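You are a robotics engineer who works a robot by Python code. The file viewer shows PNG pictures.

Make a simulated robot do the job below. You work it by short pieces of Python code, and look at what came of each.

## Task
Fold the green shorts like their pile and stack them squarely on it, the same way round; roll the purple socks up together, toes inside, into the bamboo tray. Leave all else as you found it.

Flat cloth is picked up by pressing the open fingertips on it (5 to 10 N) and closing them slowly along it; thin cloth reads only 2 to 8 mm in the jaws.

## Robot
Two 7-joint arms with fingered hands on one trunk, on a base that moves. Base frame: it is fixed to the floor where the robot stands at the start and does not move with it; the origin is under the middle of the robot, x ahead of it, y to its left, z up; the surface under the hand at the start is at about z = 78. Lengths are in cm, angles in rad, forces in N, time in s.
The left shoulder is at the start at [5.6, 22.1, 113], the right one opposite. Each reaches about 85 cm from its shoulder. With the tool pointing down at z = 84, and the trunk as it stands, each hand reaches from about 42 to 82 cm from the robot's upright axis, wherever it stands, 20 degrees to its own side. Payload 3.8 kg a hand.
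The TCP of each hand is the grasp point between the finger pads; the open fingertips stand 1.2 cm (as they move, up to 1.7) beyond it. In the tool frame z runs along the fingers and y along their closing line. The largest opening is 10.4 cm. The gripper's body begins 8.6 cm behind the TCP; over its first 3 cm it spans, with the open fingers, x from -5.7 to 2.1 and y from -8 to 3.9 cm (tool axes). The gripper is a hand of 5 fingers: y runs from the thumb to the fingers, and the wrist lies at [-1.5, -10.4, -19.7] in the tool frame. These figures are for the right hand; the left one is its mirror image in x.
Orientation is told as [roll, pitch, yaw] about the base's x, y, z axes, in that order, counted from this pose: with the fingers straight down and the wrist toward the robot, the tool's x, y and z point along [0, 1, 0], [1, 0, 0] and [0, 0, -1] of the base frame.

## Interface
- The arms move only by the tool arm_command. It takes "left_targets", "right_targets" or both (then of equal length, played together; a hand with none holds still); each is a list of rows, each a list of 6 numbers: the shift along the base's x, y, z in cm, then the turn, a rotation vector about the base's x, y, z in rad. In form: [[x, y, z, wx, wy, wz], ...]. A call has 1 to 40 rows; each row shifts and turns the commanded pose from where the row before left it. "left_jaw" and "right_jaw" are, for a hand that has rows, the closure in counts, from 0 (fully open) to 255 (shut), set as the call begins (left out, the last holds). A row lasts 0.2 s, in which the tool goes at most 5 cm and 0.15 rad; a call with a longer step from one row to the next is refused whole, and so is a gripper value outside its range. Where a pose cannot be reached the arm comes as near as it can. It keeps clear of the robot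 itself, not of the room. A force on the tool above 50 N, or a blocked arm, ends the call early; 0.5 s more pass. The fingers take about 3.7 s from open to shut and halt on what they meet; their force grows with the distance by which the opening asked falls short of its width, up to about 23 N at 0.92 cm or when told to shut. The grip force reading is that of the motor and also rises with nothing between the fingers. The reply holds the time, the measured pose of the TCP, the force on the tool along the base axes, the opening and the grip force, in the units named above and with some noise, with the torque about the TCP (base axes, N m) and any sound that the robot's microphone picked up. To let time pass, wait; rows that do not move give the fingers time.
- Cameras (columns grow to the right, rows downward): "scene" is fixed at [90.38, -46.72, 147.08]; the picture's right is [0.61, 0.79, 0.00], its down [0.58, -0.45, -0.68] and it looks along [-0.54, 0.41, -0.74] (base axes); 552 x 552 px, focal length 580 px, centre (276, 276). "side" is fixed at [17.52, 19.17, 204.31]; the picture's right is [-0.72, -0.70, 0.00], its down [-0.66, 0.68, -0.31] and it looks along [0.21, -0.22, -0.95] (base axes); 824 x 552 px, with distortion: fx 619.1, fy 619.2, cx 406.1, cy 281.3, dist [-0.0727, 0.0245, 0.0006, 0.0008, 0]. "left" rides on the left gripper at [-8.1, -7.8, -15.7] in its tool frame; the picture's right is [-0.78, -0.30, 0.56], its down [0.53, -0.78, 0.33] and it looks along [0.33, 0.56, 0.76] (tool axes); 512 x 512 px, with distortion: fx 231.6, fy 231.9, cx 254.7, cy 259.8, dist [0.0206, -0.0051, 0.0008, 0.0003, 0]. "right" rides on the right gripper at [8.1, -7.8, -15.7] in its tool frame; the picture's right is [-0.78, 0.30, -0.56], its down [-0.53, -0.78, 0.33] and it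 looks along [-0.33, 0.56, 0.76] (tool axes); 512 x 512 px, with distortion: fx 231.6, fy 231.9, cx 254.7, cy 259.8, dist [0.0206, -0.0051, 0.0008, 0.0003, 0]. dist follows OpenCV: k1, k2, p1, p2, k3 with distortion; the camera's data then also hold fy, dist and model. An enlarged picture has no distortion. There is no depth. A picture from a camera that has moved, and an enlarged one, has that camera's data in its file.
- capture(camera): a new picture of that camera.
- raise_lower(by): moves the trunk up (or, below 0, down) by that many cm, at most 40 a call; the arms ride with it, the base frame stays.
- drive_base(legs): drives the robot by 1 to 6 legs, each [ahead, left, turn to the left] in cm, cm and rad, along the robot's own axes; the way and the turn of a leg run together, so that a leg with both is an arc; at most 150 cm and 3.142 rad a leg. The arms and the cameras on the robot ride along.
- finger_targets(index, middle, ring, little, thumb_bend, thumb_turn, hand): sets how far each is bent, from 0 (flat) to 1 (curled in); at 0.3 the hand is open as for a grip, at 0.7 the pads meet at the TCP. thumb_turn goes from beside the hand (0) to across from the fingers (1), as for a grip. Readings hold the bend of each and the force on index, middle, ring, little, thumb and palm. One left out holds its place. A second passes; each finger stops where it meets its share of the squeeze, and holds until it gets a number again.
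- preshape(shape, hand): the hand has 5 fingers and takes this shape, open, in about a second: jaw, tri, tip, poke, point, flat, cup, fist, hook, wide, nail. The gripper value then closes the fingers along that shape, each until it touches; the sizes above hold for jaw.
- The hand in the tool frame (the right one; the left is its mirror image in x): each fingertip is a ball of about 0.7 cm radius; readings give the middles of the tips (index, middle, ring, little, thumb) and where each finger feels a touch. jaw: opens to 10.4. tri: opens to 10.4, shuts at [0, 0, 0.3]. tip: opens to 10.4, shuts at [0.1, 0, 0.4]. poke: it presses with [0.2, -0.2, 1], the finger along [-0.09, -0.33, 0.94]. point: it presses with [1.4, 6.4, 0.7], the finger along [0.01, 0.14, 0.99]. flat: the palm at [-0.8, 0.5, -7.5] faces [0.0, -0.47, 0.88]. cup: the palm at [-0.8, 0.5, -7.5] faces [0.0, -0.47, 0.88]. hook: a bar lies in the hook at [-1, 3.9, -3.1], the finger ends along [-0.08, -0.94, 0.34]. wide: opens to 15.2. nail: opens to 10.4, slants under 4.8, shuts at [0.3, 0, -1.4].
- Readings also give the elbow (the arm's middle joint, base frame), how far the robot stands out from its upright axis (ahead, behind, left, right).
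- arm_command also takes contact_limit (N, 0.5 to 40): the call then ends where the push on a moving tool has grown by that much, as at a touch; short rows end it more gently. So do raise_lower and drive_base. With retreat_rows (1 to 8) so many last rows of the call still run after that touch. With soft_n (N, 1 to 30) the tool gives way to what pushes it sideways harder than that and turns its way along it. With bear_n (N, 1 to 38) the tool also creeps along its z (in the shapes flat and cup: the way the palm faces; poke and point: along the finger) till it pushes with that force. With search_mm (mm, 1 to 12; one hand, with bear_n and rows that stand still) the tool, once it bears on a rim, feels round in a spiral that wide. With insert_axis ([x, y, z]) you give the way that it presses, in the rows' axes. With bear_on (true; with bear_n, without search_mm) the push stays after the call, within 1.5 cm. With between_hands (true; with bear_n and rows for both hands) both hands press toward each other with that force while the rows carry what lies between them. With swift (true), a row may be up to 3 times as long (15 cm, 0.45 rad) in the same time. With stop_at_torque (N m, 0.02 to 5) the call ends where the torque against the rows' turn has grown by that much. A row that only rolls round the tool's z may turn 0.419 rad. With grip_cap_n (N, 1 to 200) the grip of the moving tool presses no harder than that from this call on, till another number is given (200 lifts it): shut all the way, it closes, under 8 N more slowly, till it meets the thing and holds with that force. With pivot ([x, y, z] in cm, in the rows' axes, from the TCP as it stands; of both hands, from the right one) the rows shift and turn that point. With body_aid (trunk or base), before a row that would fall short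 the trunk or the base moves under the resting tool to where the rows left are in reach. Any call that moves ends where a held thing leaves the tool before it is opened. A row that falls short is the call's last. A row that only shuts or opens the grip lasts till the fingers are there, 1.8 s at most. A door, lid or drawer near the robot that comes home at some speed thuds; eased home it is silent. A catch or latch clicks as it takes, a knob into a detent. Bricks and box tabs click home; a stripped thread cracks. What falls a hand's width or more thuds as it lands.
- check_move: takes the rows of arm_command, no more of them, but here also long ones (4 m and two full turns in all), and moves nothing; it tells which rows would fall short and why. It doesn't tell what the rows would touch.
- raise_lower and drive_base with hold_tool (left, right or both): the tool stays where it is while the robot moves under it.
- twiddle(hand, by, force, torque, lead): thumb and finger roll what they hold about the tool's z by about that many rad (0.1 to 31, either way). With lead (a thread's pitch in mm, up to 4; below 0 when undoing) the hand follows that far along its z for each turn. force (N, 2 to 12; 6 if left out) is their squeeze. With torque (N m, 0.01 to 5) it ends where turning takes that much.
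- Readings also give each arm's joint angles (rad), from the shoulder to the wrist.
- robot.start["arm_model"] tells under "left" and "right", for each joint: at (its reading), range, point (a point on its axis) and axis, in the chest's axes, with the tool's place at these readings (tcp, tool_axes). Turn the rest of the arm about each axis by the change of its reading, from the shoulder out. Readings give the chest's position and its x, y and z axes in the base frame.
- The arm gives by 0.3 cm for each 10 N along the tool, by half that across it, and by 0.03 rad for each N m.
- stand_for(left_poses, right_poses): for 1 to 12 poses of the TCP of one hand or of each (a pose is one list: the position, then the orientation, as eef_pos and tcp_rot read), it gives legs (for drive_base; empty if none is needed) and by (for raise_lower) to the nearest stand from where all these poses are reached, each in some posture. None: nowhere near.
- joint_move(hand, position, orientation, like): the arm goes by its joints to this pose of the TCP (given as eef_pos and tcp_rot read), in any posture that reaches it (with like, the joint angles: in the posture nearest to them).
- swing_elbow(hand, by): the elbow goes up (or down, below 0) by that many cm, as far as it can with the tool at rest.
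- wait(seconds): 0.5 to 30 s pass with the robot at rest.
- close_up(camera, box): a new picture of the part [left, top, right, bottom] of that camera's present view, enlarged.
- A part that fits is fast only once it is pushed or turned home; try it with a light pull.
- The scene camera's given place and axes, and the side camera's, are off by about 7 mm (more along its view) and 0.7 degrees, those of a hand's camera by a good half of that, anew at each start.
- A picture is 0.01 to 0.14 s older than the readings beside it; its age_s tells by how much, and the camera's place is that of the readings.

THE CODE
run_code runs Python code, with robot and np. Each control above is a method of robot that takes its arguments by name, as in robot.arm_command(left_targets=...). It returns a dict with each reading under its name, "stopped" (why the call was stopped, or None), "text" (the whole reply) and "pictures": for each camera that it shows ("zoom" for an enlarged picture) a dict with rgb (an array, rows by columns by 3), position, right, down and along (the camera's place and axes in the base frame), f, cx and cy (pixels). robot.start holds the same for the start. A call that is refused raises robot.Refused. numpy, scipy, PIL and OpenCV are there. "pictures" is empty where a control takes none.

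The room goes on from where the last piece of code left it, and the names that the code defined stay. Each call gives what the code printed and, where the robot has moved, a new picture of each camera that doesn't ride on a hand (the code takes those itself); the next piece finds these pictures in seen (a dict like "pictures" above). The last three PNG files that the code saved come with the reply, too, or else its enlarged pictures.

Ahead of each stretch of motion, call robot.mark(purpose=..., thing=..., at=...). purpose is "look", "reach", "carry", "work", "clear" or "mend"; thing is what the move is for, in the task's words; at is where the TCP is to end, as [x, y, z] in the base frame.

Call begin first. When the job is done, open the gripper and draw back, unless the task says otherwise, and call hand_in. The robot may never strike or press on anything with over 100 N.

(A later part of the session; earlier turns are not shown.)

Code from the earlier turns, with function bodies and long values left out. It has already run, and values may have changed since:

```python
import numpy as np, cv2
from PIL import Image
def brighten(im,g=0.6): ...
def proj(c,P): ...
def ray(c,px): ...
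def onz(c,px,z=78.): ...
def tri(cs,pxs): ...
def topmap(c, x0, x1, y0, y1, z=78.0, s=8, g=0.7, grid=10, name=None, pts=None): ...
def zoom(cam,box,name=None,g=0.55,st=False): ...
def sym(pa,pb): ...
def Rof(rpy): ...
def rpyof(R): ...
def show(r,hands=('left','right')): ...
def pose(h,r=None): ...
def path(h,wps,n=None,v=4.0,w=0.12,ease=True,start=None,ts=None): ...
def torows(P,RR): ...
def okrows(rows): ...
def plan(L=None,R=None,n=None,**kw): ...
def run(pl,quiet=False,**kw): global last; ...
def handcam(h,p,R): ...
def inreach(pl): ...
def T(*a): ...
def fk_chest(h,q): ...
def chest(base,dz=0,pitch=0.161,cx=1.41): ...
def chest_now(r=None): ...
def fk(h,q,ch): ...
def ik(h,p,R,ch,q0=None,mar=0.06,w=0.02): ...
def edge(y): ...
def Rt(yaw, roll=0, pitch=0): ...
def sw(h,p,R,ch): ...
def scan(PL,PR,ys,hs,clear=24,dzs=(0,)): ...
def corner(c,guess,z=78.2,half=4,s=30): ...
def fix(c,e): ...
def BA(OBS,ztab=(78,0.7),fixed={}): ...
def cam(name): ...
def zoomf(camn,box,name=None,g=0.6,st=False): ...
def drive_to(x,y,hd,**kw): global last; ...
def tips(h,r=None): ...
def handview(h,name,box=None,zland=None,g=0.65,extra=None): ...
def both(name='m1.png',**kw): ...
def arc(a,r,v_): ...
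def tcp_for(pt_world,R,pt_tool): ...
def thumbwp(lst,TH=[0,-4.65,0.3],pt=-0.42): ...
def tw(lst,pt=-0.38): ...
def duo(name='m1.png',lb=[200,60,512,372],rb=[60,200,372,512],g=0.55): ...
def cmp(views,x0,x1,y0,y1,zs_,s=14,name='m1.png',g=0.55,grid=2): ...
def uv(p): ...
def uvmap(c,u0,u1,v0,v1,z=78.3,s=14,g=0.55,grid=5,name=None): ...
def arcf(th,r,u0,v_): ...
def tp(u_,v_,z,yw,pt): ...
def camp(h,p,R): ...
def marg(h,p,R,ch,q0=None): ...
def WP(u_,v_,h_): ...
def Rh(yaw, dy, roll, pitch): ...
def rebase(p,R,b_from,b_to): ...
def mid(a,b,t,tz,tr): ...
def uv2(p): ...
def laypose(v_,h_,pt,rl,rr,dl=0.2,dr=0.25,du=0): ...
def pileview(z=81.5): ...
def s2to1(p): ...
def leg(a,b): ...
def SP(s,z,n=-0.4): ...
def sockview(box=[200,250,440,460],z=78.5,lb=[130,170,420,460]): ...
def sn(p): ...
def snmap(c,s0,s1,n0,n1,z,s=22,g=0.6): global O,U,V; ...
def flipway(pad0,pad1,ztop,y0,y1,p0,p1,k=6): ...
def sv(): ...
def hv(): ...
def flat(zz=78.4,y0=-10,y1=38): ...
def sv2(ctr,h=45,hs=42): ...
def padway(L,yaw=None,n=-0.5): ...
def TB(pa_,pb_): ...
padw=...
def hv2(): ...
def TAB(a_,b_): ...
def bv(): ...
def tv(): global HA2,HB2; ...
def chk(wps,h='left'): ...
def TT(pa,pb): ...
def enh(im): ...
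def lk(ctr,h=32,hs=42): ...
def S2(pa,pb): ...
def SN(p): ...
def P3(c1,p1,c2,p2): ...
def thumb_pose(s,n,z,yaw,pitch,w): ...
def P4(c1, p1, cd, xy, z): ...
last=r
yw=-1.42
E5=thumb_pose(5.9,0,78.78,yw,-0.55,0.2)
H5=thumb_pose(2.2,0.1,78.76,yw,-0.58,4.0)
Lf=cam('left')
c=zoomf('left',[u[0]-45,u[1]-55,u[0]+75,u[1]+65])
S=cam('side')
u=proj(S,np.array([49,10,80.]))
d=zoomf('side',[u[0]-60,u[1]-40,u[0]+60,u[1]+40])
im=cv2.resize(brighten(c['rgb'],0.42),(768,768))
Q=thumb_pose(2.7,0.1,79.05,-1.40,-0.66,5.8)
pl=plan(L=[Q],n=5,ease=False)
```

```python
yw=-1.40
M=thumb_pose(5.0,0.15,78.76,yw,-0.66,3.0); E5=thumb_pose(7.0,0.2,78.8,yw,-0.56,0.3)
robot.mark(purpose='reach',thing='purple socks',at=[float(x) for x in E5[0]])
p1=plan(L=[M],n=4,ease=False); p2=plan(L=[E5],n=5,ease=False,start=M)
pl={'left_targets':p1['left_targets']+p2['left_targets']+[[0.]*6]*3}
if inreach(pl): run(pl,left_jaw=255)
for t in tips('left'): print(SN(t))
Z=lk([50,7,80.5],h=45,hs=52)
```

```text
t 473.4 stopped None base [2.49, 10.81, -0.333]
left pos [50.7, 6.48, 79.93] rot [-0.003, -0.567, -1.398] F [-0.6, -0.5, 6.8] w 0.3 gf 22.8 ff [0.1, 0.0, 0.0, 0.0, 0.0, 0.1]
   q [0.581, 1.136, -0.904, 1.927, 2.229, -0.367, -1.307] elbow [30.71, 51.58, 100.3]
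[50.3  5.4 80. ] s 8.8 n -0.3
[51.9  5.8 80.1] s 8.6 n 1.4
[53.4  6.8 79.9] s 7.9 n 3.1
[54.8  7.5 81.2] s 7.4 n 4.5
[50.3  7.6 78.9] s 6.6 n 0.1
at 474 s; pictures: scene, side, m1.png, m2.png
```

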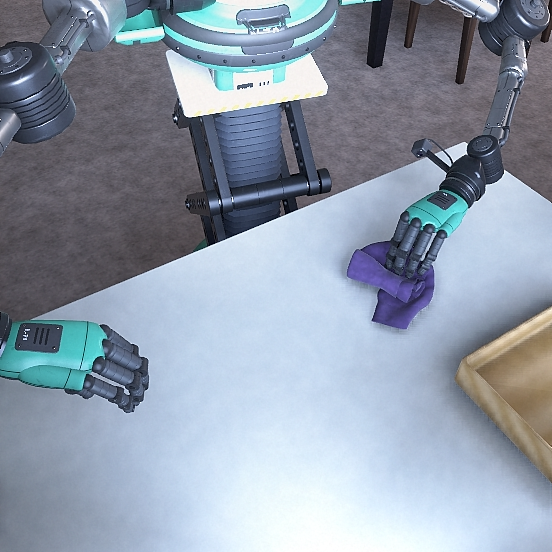

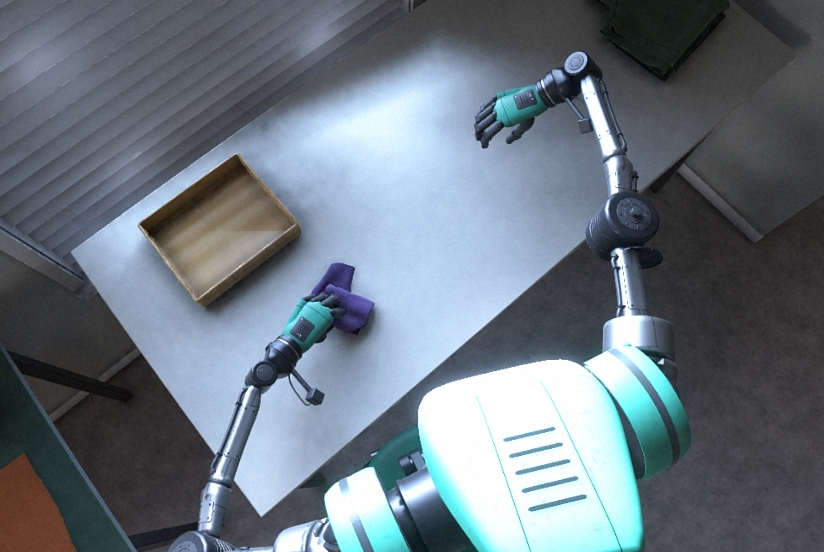

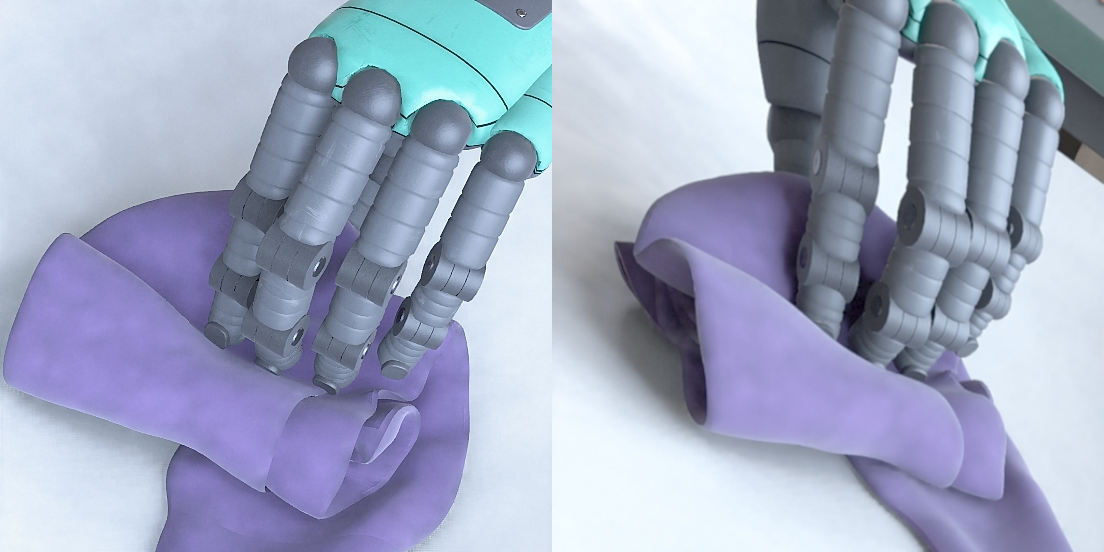

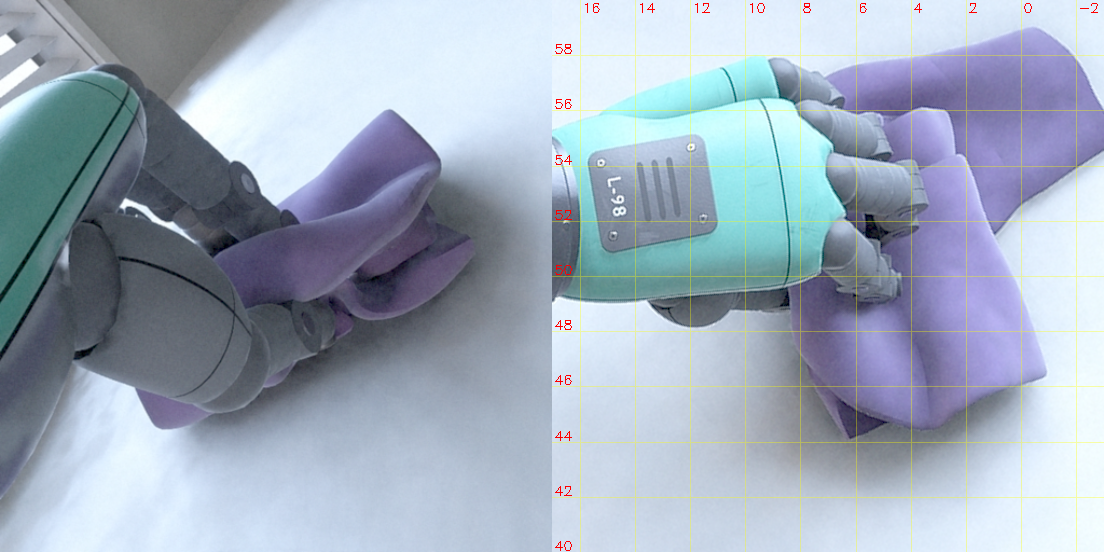

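```python
W=padway([(8.3,81.8,-0.34,-1.38,0.2),(9.7,84.2,-0.02,-1.35,0.4)])
robot.mark(purpose='work',thing='purple socks',at=[float(x) for x in W[-1][0]])
pl=plan(L=W,v=1.4,w=0.1)
if inreach(pl): run(pl)
Z=lk([51.5,4,81.5],h=48,hs=52)
```

```text
t 476.6 stopped None base [2.49, 10.82, -0.333]
left pos [51.07, 4.62, 84.22] rot [0.0, -0.012, -1.349] F [0.0, -0.5, -0.4] w 0.0 gf 22.8 ff [0.0, 0.0, 0.1, 0.0, 0.1, 0.1]
   q [1.258, 0.991, -1.295, 1.988, 1.328, -0.901, -0.068] elbow [38.49, 46.09, 105.1]
at 477 s; pictures: scene, side, m1.png, m2.png
```

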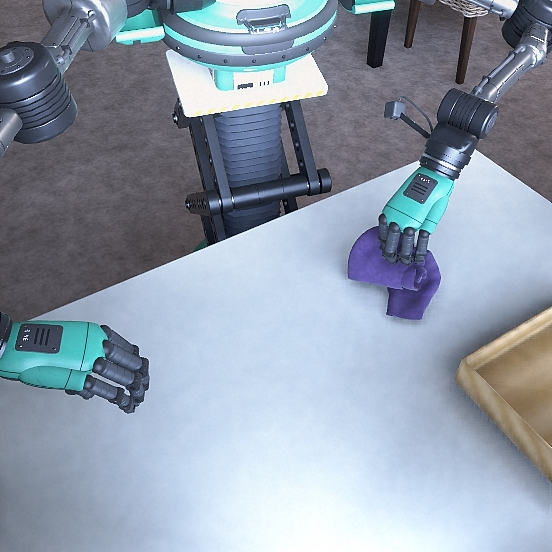

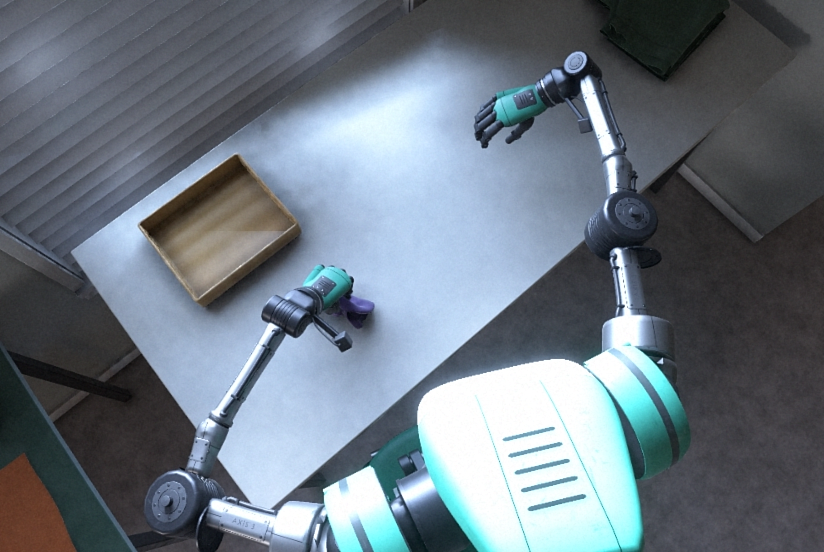

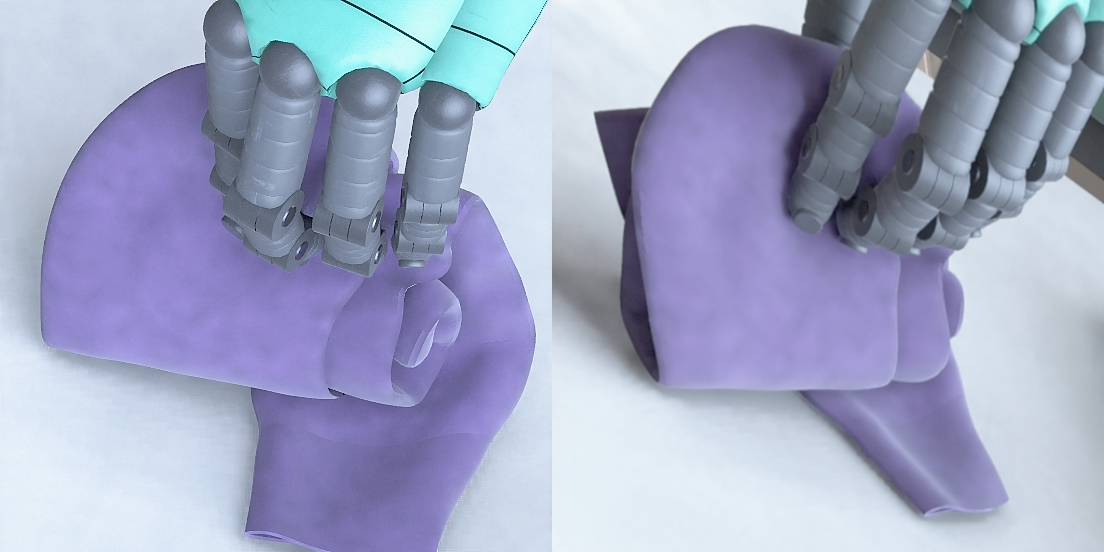

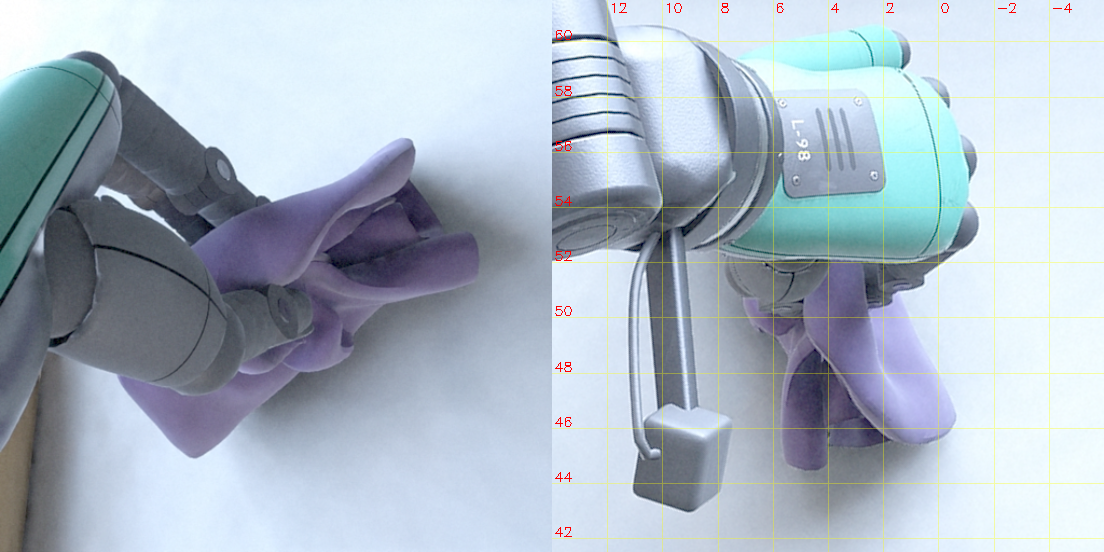

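```python
Lf=cam('left'); c=zoomf('left',[255,225,355,325])
Sc=cam('scene'); u=proj(Sc,np.array([55,4,81.5])); a=zoomf('scene',[u[0]-30,u[1]-30,u[0]+30,u[1]+30])
Image.fromarray(np.hstack([cv2.resize(brighten(c['rgb'],0.4),(680,680)),cv2.resize(brighten(a['rgb'],0.6),(680,680))])).save('m1.png')
zc=zoomf('scene',[335,215,455,335])
Image.fromarray(topmap(zc,42,64,-8,14,z=78.2,s=30,grid=2,g=0.6)).save('m2.png')
a0,b0,c0,d0=Z
P3(a0,(45,345),b0,(658-552,380)); P3(a0,(332,398),b0,(885-552,385)); P3(a0,(412,405),b0,(935-552,378)); P3(a0,(445,283),b0,(955-552,275)); P3(a0,(247,533),b0,(925-552,515))
```

```text
[46.9 -0.7 77.8] s 14.3 n -4.5 [[0.0, -5.0], [2.0, 5.0]]
[54.3  3.8 79. ] s 10.9 n 3.4 [[-0.0, -2.0], [1.0, 2.0]]
[56.2  5.1 79.5] s 9.9 n 5.5 [[-0.0, -2.0], [1.0, 2.0]]
[55.5  6.3 83. ] s 8.7 n 5.0 [[-0.0, 8.0], [-2.0, -7.0]]
[55.9 -0.8 77.6] s 15.7 n 4.3 [[0.0, -1.0], [0.0, 1.0]]
at 477 s; pictures: m1.png, m2.png
```

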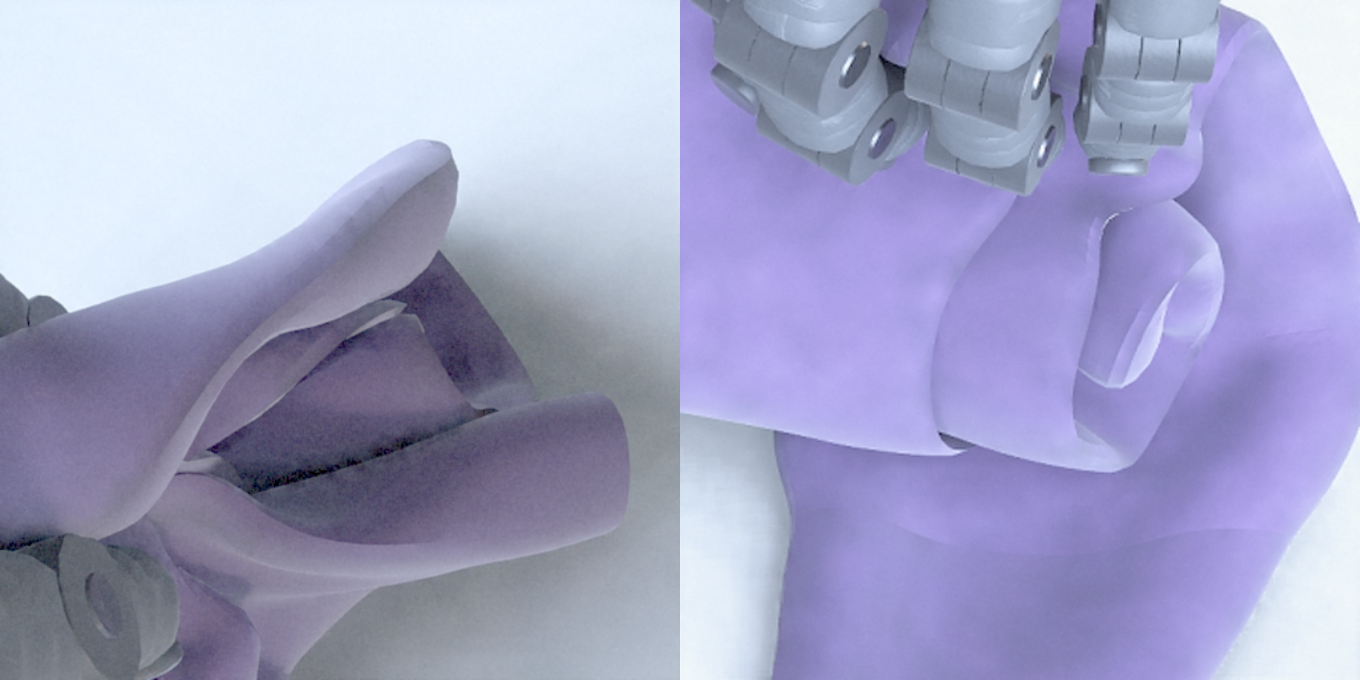

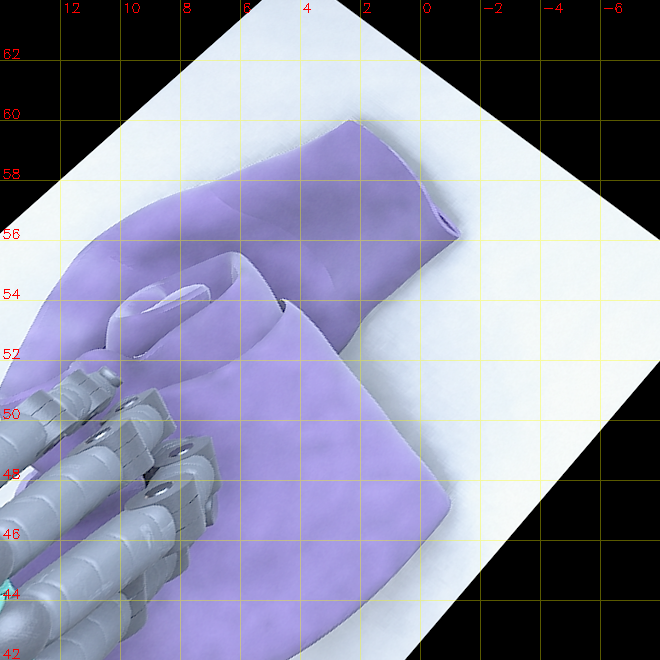

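```python
W=[((51.6,4.4,86.2),Rt(-1.37,0,0.18)),((52.3,4.4,88.3),Rt(-1.42,0,0.4))]
robot.mark(purpose='carry',thing='purple socks',at=[52.3,4.4,88.3])
pl=plan(L=W,v=1.2,w=0.1)
if inreach(pl): run(pl)
Z=lk([52.5,4.5,84],h=52,hs=56)
```

```text
t 478.6 stopped None base [2.49, 10.82, -0.333]
left pos [52.25, 4.36, 88.28] rot [0.0, 0.396, -1.421] F [0.6, -0.8, 0.1] w 0.0 gf 22.9 ff [0.1, 0.0, 0.1, 0.1, 0.1, 0.1]
   q [1.494, 0.693, -1.342, 1.728, 1.422, -1.422, -0.082] elbow [43.1, 37.8, 107.7]
at 479 s; pictures: scene, side, m1.png, m2.png
```

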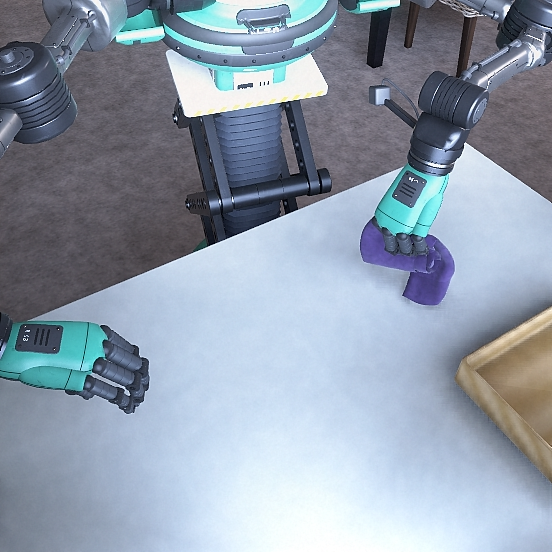

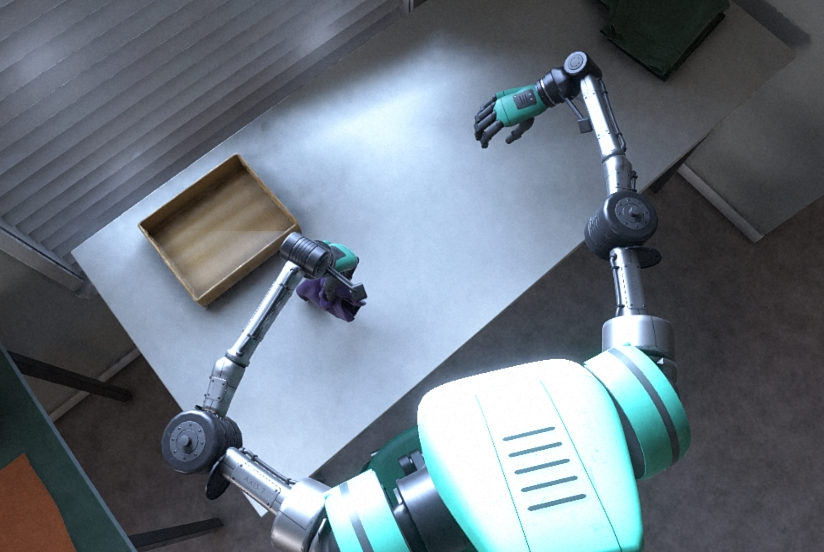

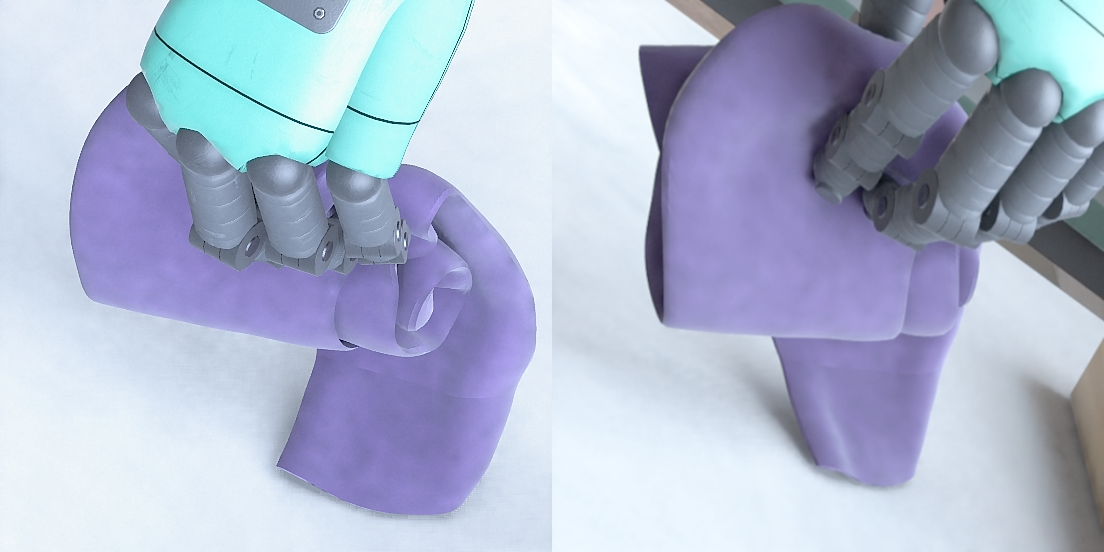

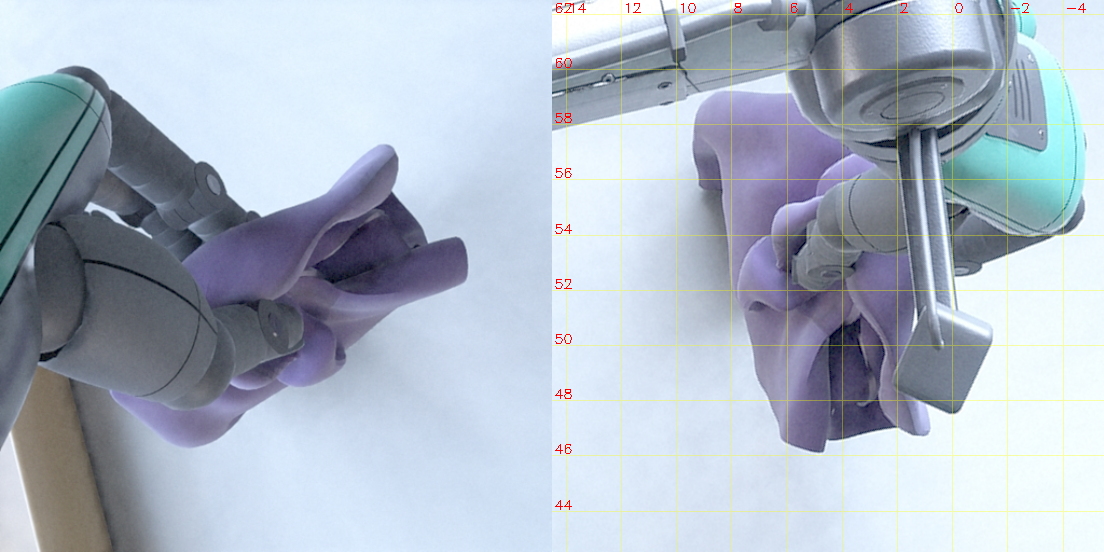

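```python
a0,b0,c0,d0=Z
p,R_=pose('left'); pad=p+R_@[0,0,0.35]; yw0=-1.42; f=np.array([np.cos(yw0),np.sin(yw0),0]); l=np.array([-np.sin(yw0),np.cos(yw0),0])
def rel(c1,p1,c2,p2,nm=''):
    q,e=T(c1,np.array(p1,float)*c1['rgb'].shape[0]/552,c2,np.array(p2,float)*c2['rgb'].shape[0]/552); v=q-pad; print(nm,q,'fwd %.1f left %.1f up %.1f'%(v@f,v@l,v[2]),e)
rel(a0,(277,466),b0,(815-552,467),'cuff R'); rel(a0,(450,513),b0,(912-552,480),'cuff L'); rel(a0,(92,302),b0,(665-552,323),'nose R'); rel(a0,(345,348),b0,(893-552,338),'nose A L'); rel(a0,(420,354),b0,(945-552,333),'nose B L')
q0=last['left_joint angles']
for base in ((2.49,10.82,-0.7),(2.49,10.82,-0.85),(3.5,10.0,-0.8)):
    ch=chest(base); print(base)
    for yw_ in (-1.8,-1.95,-2.1):
        out=[]
        for P,pt in (((77.5,13,98),0.45),((78,13.5,91),0.45),((82,16,85),0.6),((80.3,11.7,83.2),1.03),((79,8.7,87.5),0.9)):
            e,s_,q=marg('left',P,Rt(yw_,0,pt),ch,q0); out.append('%4.1f/%4.1f'%(e,s_))
        print(yw_,out)
```

```text
cuff R [54.5  4.  77.5] fwd 0.8 left 2.2 up -10.5 [[0.0, -2.0], [1.0, 2.0]]
cuff L [59.2  6.9 77.4] fwd -1.3 left 7.3 up -10.6 [[-0.0, -1.0], [0.0, 1.0]]
nose R [47.6  1.7 80.8] fwd 2.1 left -5.0 up -7.2 [[-0.0, -4.0], [1.0, 4.0]]
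nose A L [55.3  4.8 83.2] fwd 0.2 left 3.1 up -4.8 [[-0.0, -1.0], [0.0, 1.0]]
nose B L [57.3  5.8 84. ] fwd -0.5 left 5.2 up -4.0 [[-0.0, -1.0], [0.0, 1.0]]
(2.49, 10.82, -0.7)
-1.8 [' 0.0/59.8', ' 0.0/59.7', ' 0.8/63.3', ' 1.3/64.0', ' 0.5/62.9']
-1.95 [' 0.0/59.9', ' 0.0/59.8', ' 0.6/62.9', ' 0.2/62.4', ' 0.0/61.6']
-2.1 [' 0.0/59.9', ' 0.0/59.9', ' 0.3/62.5', ' 0.0/60.7', ' 0.0/60.2']
(2.49, 10.82, -0.85)
-1.8 [' 0.0/57.6', ' 0.0/57.5', ' 0.0/61.1', ' 0.0/61.3', ' 0.0/60.1']
-1.95 [' 0.0/57.6', ' 0.0/57.6', ' 0.0/60.7', ' 0.0/59.7', ' 0.0/58.8']
-2.1 [' 0.0/57.7', ' 0.0/57.6', ' 0.0/60.3', ' 0.0/57.9', ' 0.0/57.5']
(3.5, 10.0, -0.8)
-1.8 [' 0.0/57.1', ' 0.0/57.1', ' 0.0/60.7', ' 0.0/61.0', ' 0.0/59.8']
-1.95 [' 0.0/57.2', ' 0.0/57.2', ' 0.0/60.3', ' 0.0/59.3', ' 0.0/58.4']
-2.1 [' 0.0/57.3', ' 0.0/57.2', ' 0.0/59.8', ' 0.0/57.6', ' 0.0/57.1']
at 479 s; pictures: none, as the robot has not moved
```

```python
Sc=cam('scene'); B0=np.array([2.49,10.82,0]); hd=-0.333; fa=np.array([np.cos(hd),np.sin(hd),0]); la=np.array([-np.sin(hd),np.cos(hd),0])
for nm,p1,p2 in (('plate',(188,117),(328,92)),('bar',(187,204),(332,180))):
    best=min(np.arange(20,110,0.25),key=lambda z:abs(((onz(Sc,np.array(p1,float),z)+onz(Sc,np.array(p2,float),z))/2-B0)@la))
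    for pp in (p1,p2):
        q=onz(Sc,np.array(pp,float),best); v=q-B0; print(nm,q.round(1),'ahead %.1f left %.1f r %.1f'%(v@fa,v@la,np.hypot(v@fa,v@la)))
S=cam('side'); d=zoomf('side',[240,380,480,540]); Image.fromarray(brighten(d['rgb'],0.5)).save('m1.png')
for px in ((365,470),(380,447),(410,428),(302,487),(322,478)):
    print(px,[ (onz(S,np.array(px,float),z)-B0).round(1).tolist() for z in (0,25)])
Lf=cam('left'); Image.fromarray(cv2.resize(brighten(Lf['rgb'],0.55),(768,768))).save('m2.png')
```

```text
plate [ 5.9 -5.  88.5] ahead 8.4 left -13.9 r 16.2
plate [14.5 21.2 88.5] ahead 8.0 left 13.8 r 15.9
bar [ 3.1 -6.5 66.5] ahead 6.2 left -16.2 r 17.3
bar [15.3 23.6 66.5] ahead 7.9 left 16.3 r 18.1
(365, 470) [[25.7, 16.1, 0.0], [24.5, 15.1, 25.0]]
(380, 447) [[27.4, 7.7, 0.0], [25.9, 7.8, 25.0]]
(410, 428) [[24.7, -3.3, 0.0], [23.6, -1.9, 25.0]]
(302, 487) [[36.1, 33.7, 0.0], [33.6, 30.5, 25.0]]
(322, 478) [[33.7, 27.3, 0.0], [31.4, 25.0, 25.0]]
at 479 s; pictures: m1.png, m2.png
```

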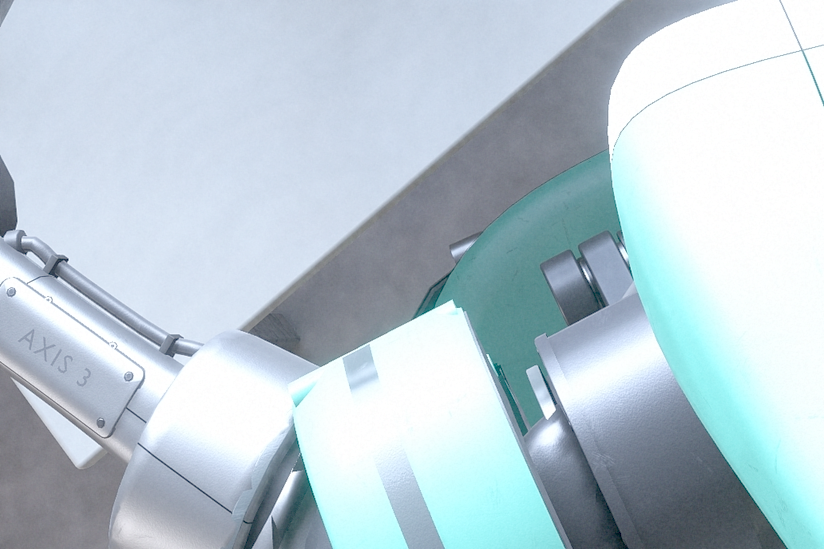

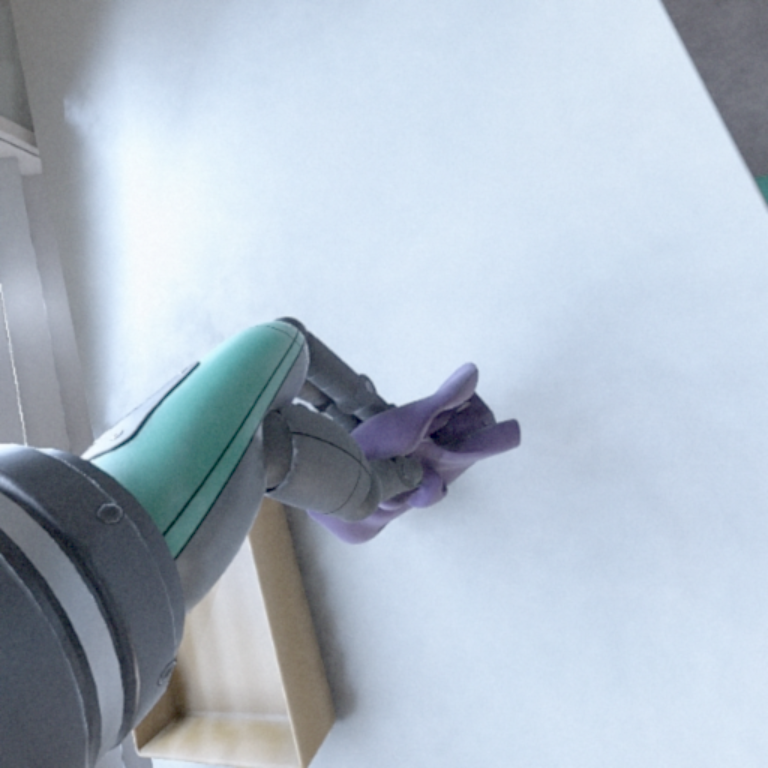

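```python
W=[((53.5,5.5,93),Rt(-1.5,0,0.42)),((59.5,9,97.5),Rt(-1.7,0,0.45))]
robot.mark(purpose='carry',thing='purple socks',at=[59.5,9,97.5])
pl=plan(L=W,v=1.8,w=0.08)
if inreach(pl): run(pl)
Z=lk([60,9,92],h=55,hs=62)
```

```text
t 482.0 stopped None base [2.49, 10.82, -0.333]
left pos [59.6, 9.02, 97.52] rot [0.0, 0.449, -1.697] F [0.9, 0.2, 0.5] w 0.0 gf 22.8 ff [0.1, 0.0, 0.0, 0.0, 0.0, 0.0]
   q [1.663, 0.654, -1.267, 1.431, 1.588, -1.658, -0.588] elbow [43.81, 36.6, 112.0]
at 483 s; pictures: scene, side, m1.png, m2.png
```

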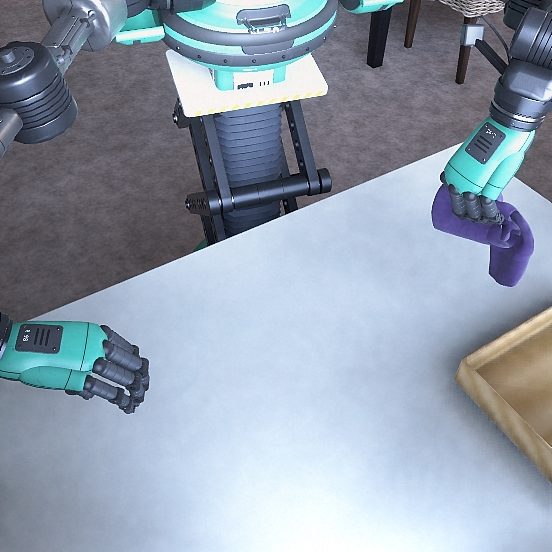

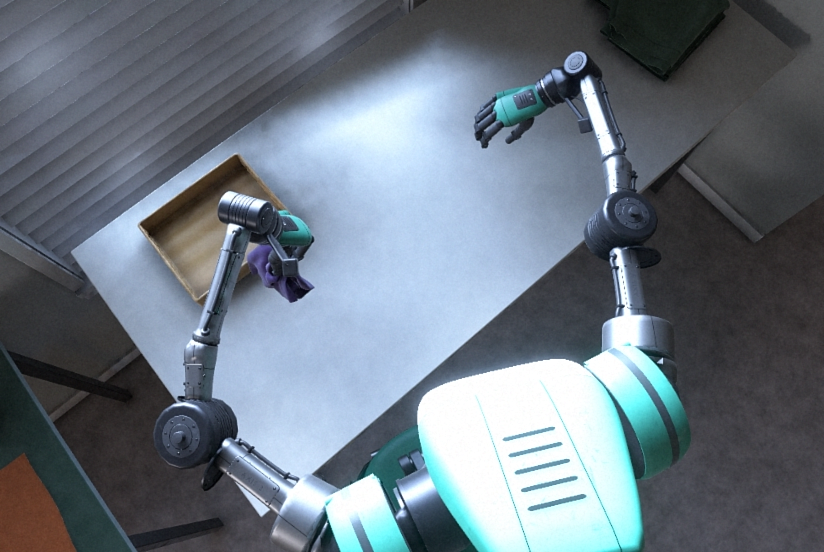

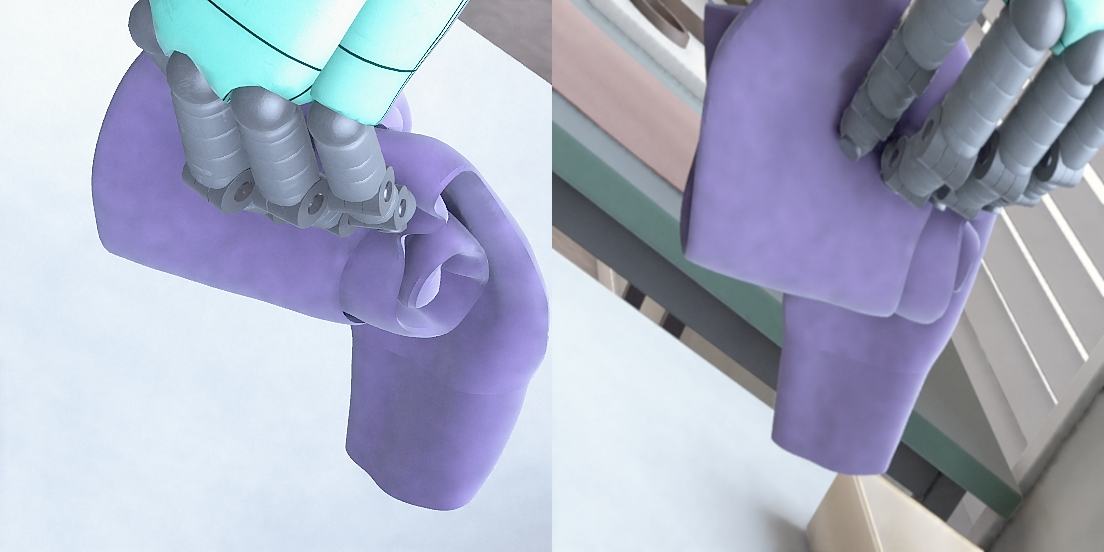

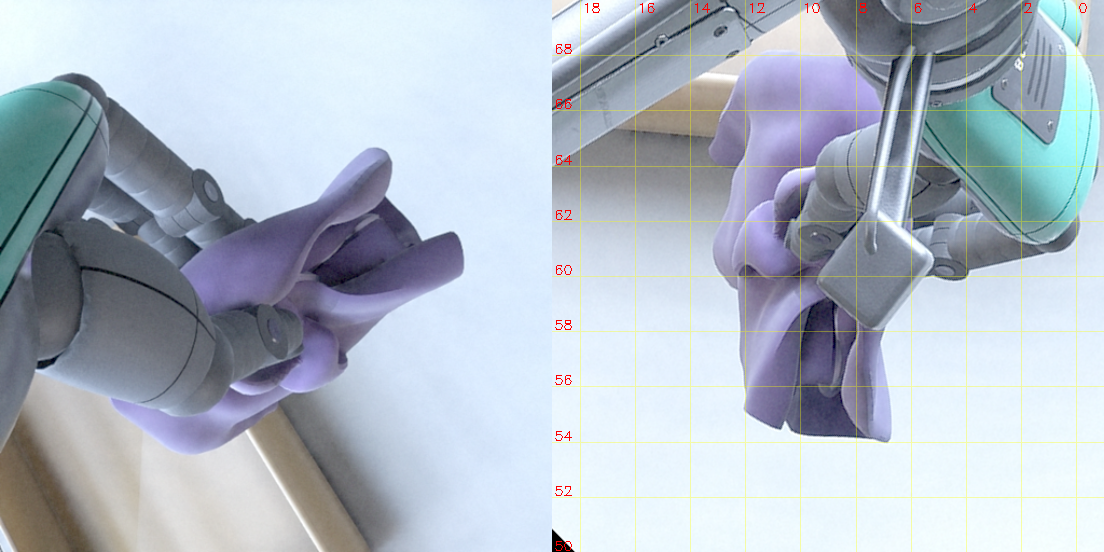

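```python
a0,b0,c0,d0=Z
p,R_=pose('left'); pad=p+R_@[0,0,0.35]; yw0=-1.7; f=np.array([np.cos(yw0),np.sin(yw0),0]); l=np.array([-np.sin(yw0),np.cos(yw0),0])
rel(a0,(346,452),b0,(773-552,441),'cuff R'); rel(a0,(455,508),b0,(883-552,473),'cuff L'); rel(a0,(107,252),b0,(687-552,259),'nose R'); rel(a0,(350,322),b0,(885-552,317),'nose A L'); rel(a0,(430,336),b0,(932-552,321),'nose B L')
robot.mark(purpose='carry',thing='purple socks',at=[float(x) for x in p])
r=robot.drive_base(legs=[[0.,0.,-0.51]],hold_tool='left'); last=r; show(r)
print(r['text'][-400:])
```

```text
cuff R [62.5 12.2 84.5] fwd -3.4 left 2.5 up -12.7 [[0.0, -6.0], [1.0, 5.0]]
cuff L [67.2 11.  86.5] fwd -2.8 left 7.3 up -10.7 [[-0.0, -2.0], [0.0, 2.0]]
nose R [54.6  7.7 89.8] fwd 2.1 left -4.8 up -7.4 [[-0.0, -0.0], [-0.0, -0.0]]
nose A L [62.7  9.  92.2] fwd -0.2 left 3.1 up -5.0 [[-0.0, 1.0], [-0.0, -1.0]]
nose B L [64.9  9.7 93. ] fwd -1.2 left 5.2 up -4.2 [[-0.0, -1.0], [0.0, 1.0]]
t 487.1 stopped None base [2.77, 11.62, -0.835]
left pos [59.6, 9.6, 97.51] rot [-0.005, 0.454, -1.693] F [-0.1, -1.4, 0.2] w 0.0 gf 23.1 ff [0.0, 0.1, 0.1, 0.0, 0.0, 0.1]
   q [1.524, 1.56, -1.155, 1.911, 1.735, -1.597, -0.49] elbow [46.49, 38.91, 113.29]
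right pos [19.84, -58.42, 89.98] rot [0.004, -0.246, 0.536] F [-0.4, 0.3, 0.1] w 4.22 gf 0.1 ff [0.0, 0.1, 0.0, 0.1, 0.1, 0.0]
   q [1.588, 0.609, -1.375, 0.316, 2.314, -1.6, -1.693] elbow [-3.41, -36.59, 109.63]
16], [0.0, -2.88, 0.29]]
right_joint angles: [1.588, 0.609, -1.375, 0.316, 2.314, -1.6, -1.693]
right_elbow: [-3.41, -36.59, 109.63]
trunk travel left (down, up): [-20.8, 24.9]
robot x, y, heading: [2.77, 11.62, -0.835]
stands out: [69.0, 35.0, 57.0, 55.0]
chest position: [3.84, 9.66, 113.39]
chest axes: [[0.6636, -0.7302, -0.1625], [0.7401, 0.6725, 0.0], [0.1093, -0.1202, 0.9867]]
stops so far: 1
at 487 s; pictures: scene, side
```

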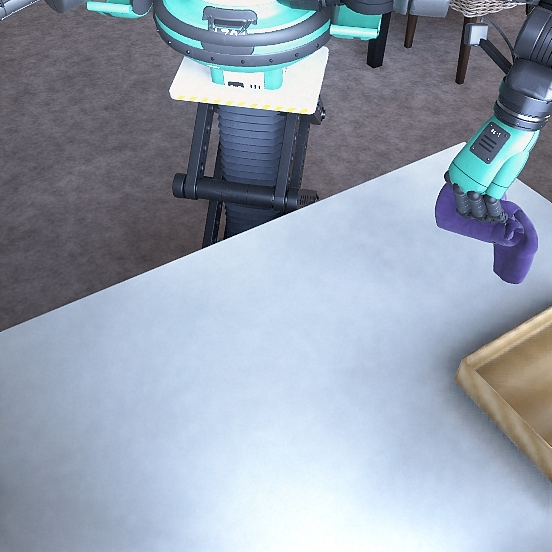

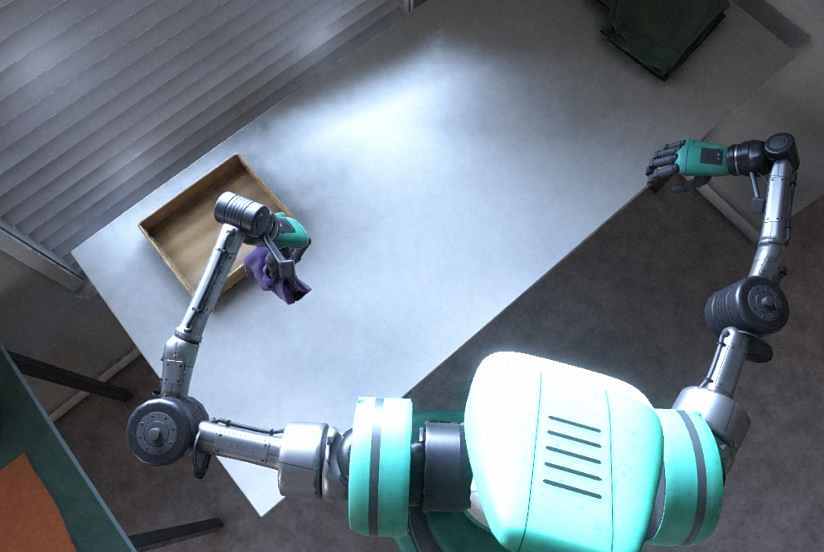

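```python
FT=-1.9; F=np.array([np.cos(FT),np.sin(FT),0]); N=np.array([-np.sin(FT),np.cos(FT),0]); T0=np.array([82.6,15.7,78.3])
Wa=padw([((67.5,10.2,99.5),-1.8,0.45),((75.5,10.5,99.0),-1.88,0.45),((78.0,10.5,95.0),-1.9,0.45),((78.3,10.8,91.6),-1.9,0.45)])
Wb=padway([(3.0,88.8,0.45,FT,-1.4),(0,86.0,0.48,FT,0)])
Wc=padway([(2.6,84.9,0.78,FT,0),(5.0,83.0,1.03,FT,0),(7.0,83.8,1.02,FT,0),(8.0,87.5,0.85,FT,0),(8,95,0.5,FT,0)])
print(chk(Wa+Wb+Wc))
robot.mark(purpose='carry',thing='purple socks',at=[float(x) for x in Wa[-1][0]])
pl=plan(L=Wa,v=2.2,w=0.08)
if inreach(pl): run(pl)
def lt(ctr):
    ctr=np.array(ctr,float)
    Lf=cam('left'); c=zoomf('left',[120,130,440,450])
    S=cam('side'); d=zoomf('side',[100,150,340,310])
    Image.fromarray(np.hstack([cv2.resize(brighten(c['rgb'],0.55),(600,600)),cv2.resize(brighten(d['rgb'],0.5),(900,600))])).save('m1.png')
    Rf=cam('right'); u=np.clip(proj(Rf,ctr),35,477); b=zoomf('right',[u[0]-35,u[1]-35,u[0]+35,u[1]+35])
    a=zoomf('scene',[432,280,552,400])
    Image.fromarray(np.hstack([cv2.resize(brighten(a['rgb'],0.65),(552,552)),cv2.resize(brighten(b['rgb'],0.55),(552,552))])).save('m2.png')
    return a,b,c,d
Z=lt([80,12,85])
```

```text
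every row is in reach
left fingertips at the last pose, as now bent (base frame): [[79.2, 8.0, 94.6], [81.0, 7.5, 94.7], [82.6, 7.1, 95.3], [83.8, 5.9, 96.3], [80.1, 9.6, 95.7]]
t 493.8 stopped None base [2.77, 11.62, -0.835]
left pos [78.2, 10.67, 91.89] rot [-0.002, 0.449, -1.897] F [0.6, -1.2, 0.3] w 0.0 gf 23.0 ff [0.1, 0.1, 0.1, 0.0, 0.1, 0.0]
   q [1.496, 1.114, -1.107, 0.93, 1.527, -1.651, -1.267] elbow [51.5, 27.31, 110.52]
at 495 s; pictures: scene, side, m1.png, m2.png
```

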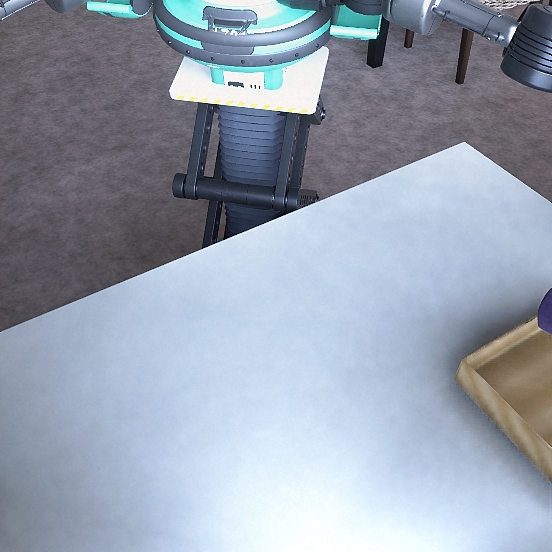

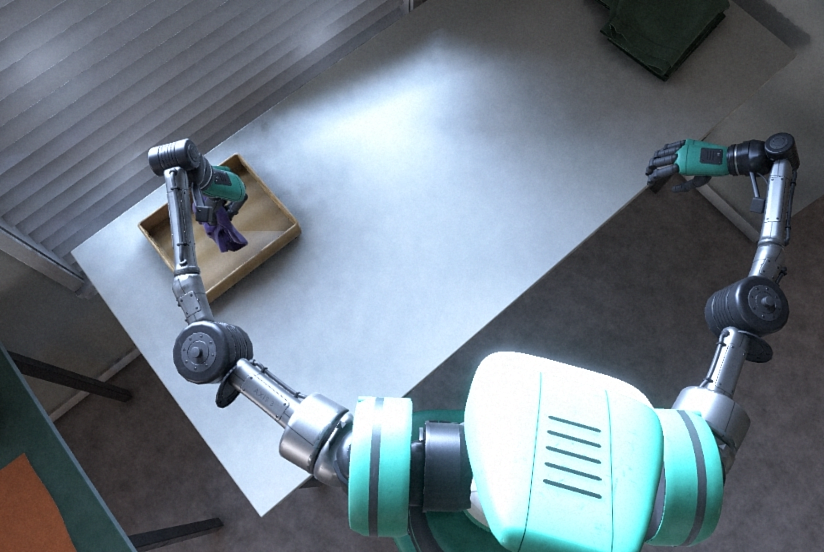

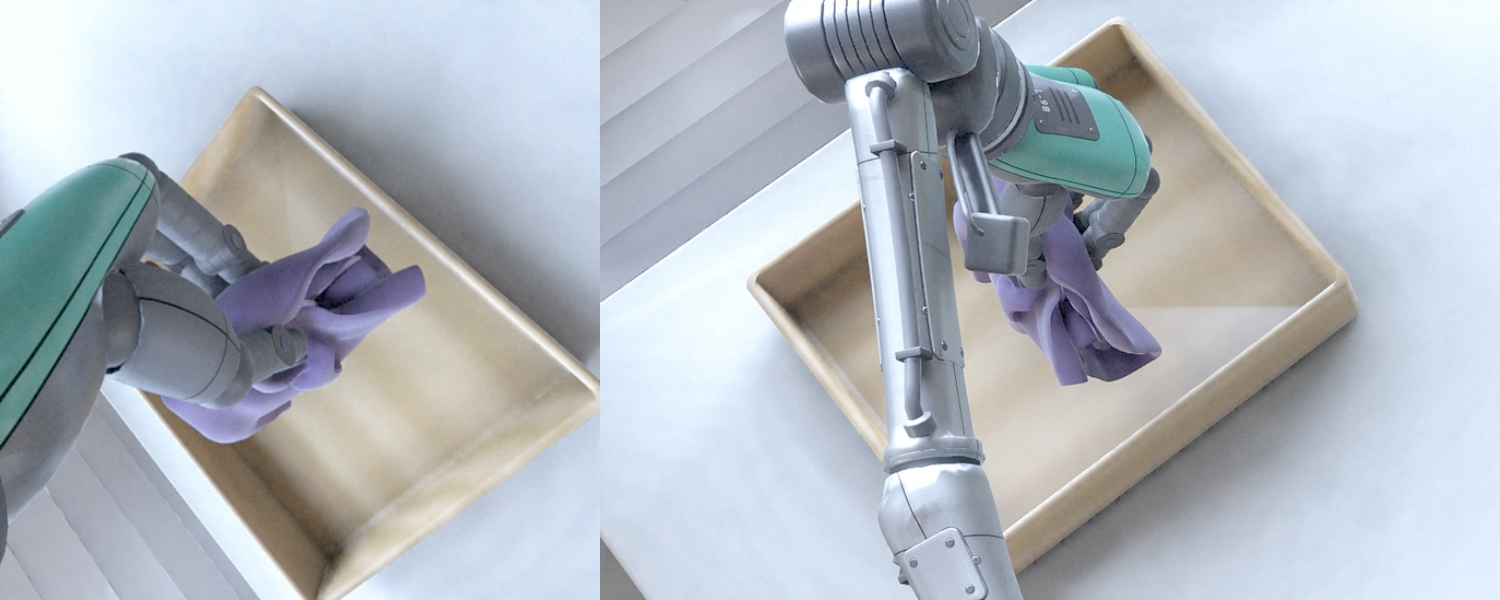

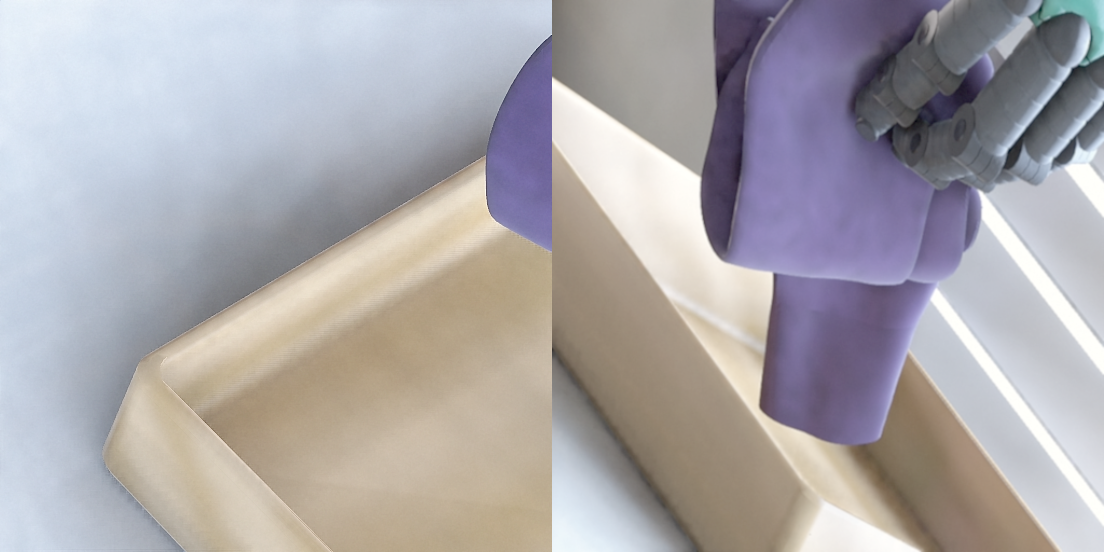

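```python
Wb=padway([(5.2,90.3,0.45,FT,-2.2),(2.8,88.2,0.45,FT,-1.2),(0.3,86.2,0.47,FT,-0.1)])
robot.mark(purpose='carry',thing='purple socks',at=[float(x) for x in Wb[-1][0]])
pl=plan(L=Wb,v=1.3,w=0.08)
if inreach(pl): run(pl,contact_limit=5)
Z=lt([83,14,83])
```

```text
t 499.5 stopped None base [2.77, 11.62, -0.835]
left pos [82.44, 15.35, 86.52] rot [0.007, 0.471, -1.897] F [0.5, -1.3, 0.0] w 0.0 gf 22.9 ff [0.0, 0.0, 0.0, 0.1, 0.0, 0.1]
   q [1.503, 0.984, -1.155, 0.518, 1.491, -1.56, -1.56] elbow [51.93, 23.5, 109.7]
at 500 s; pictures: scene, side, m1.png, m2.png
```

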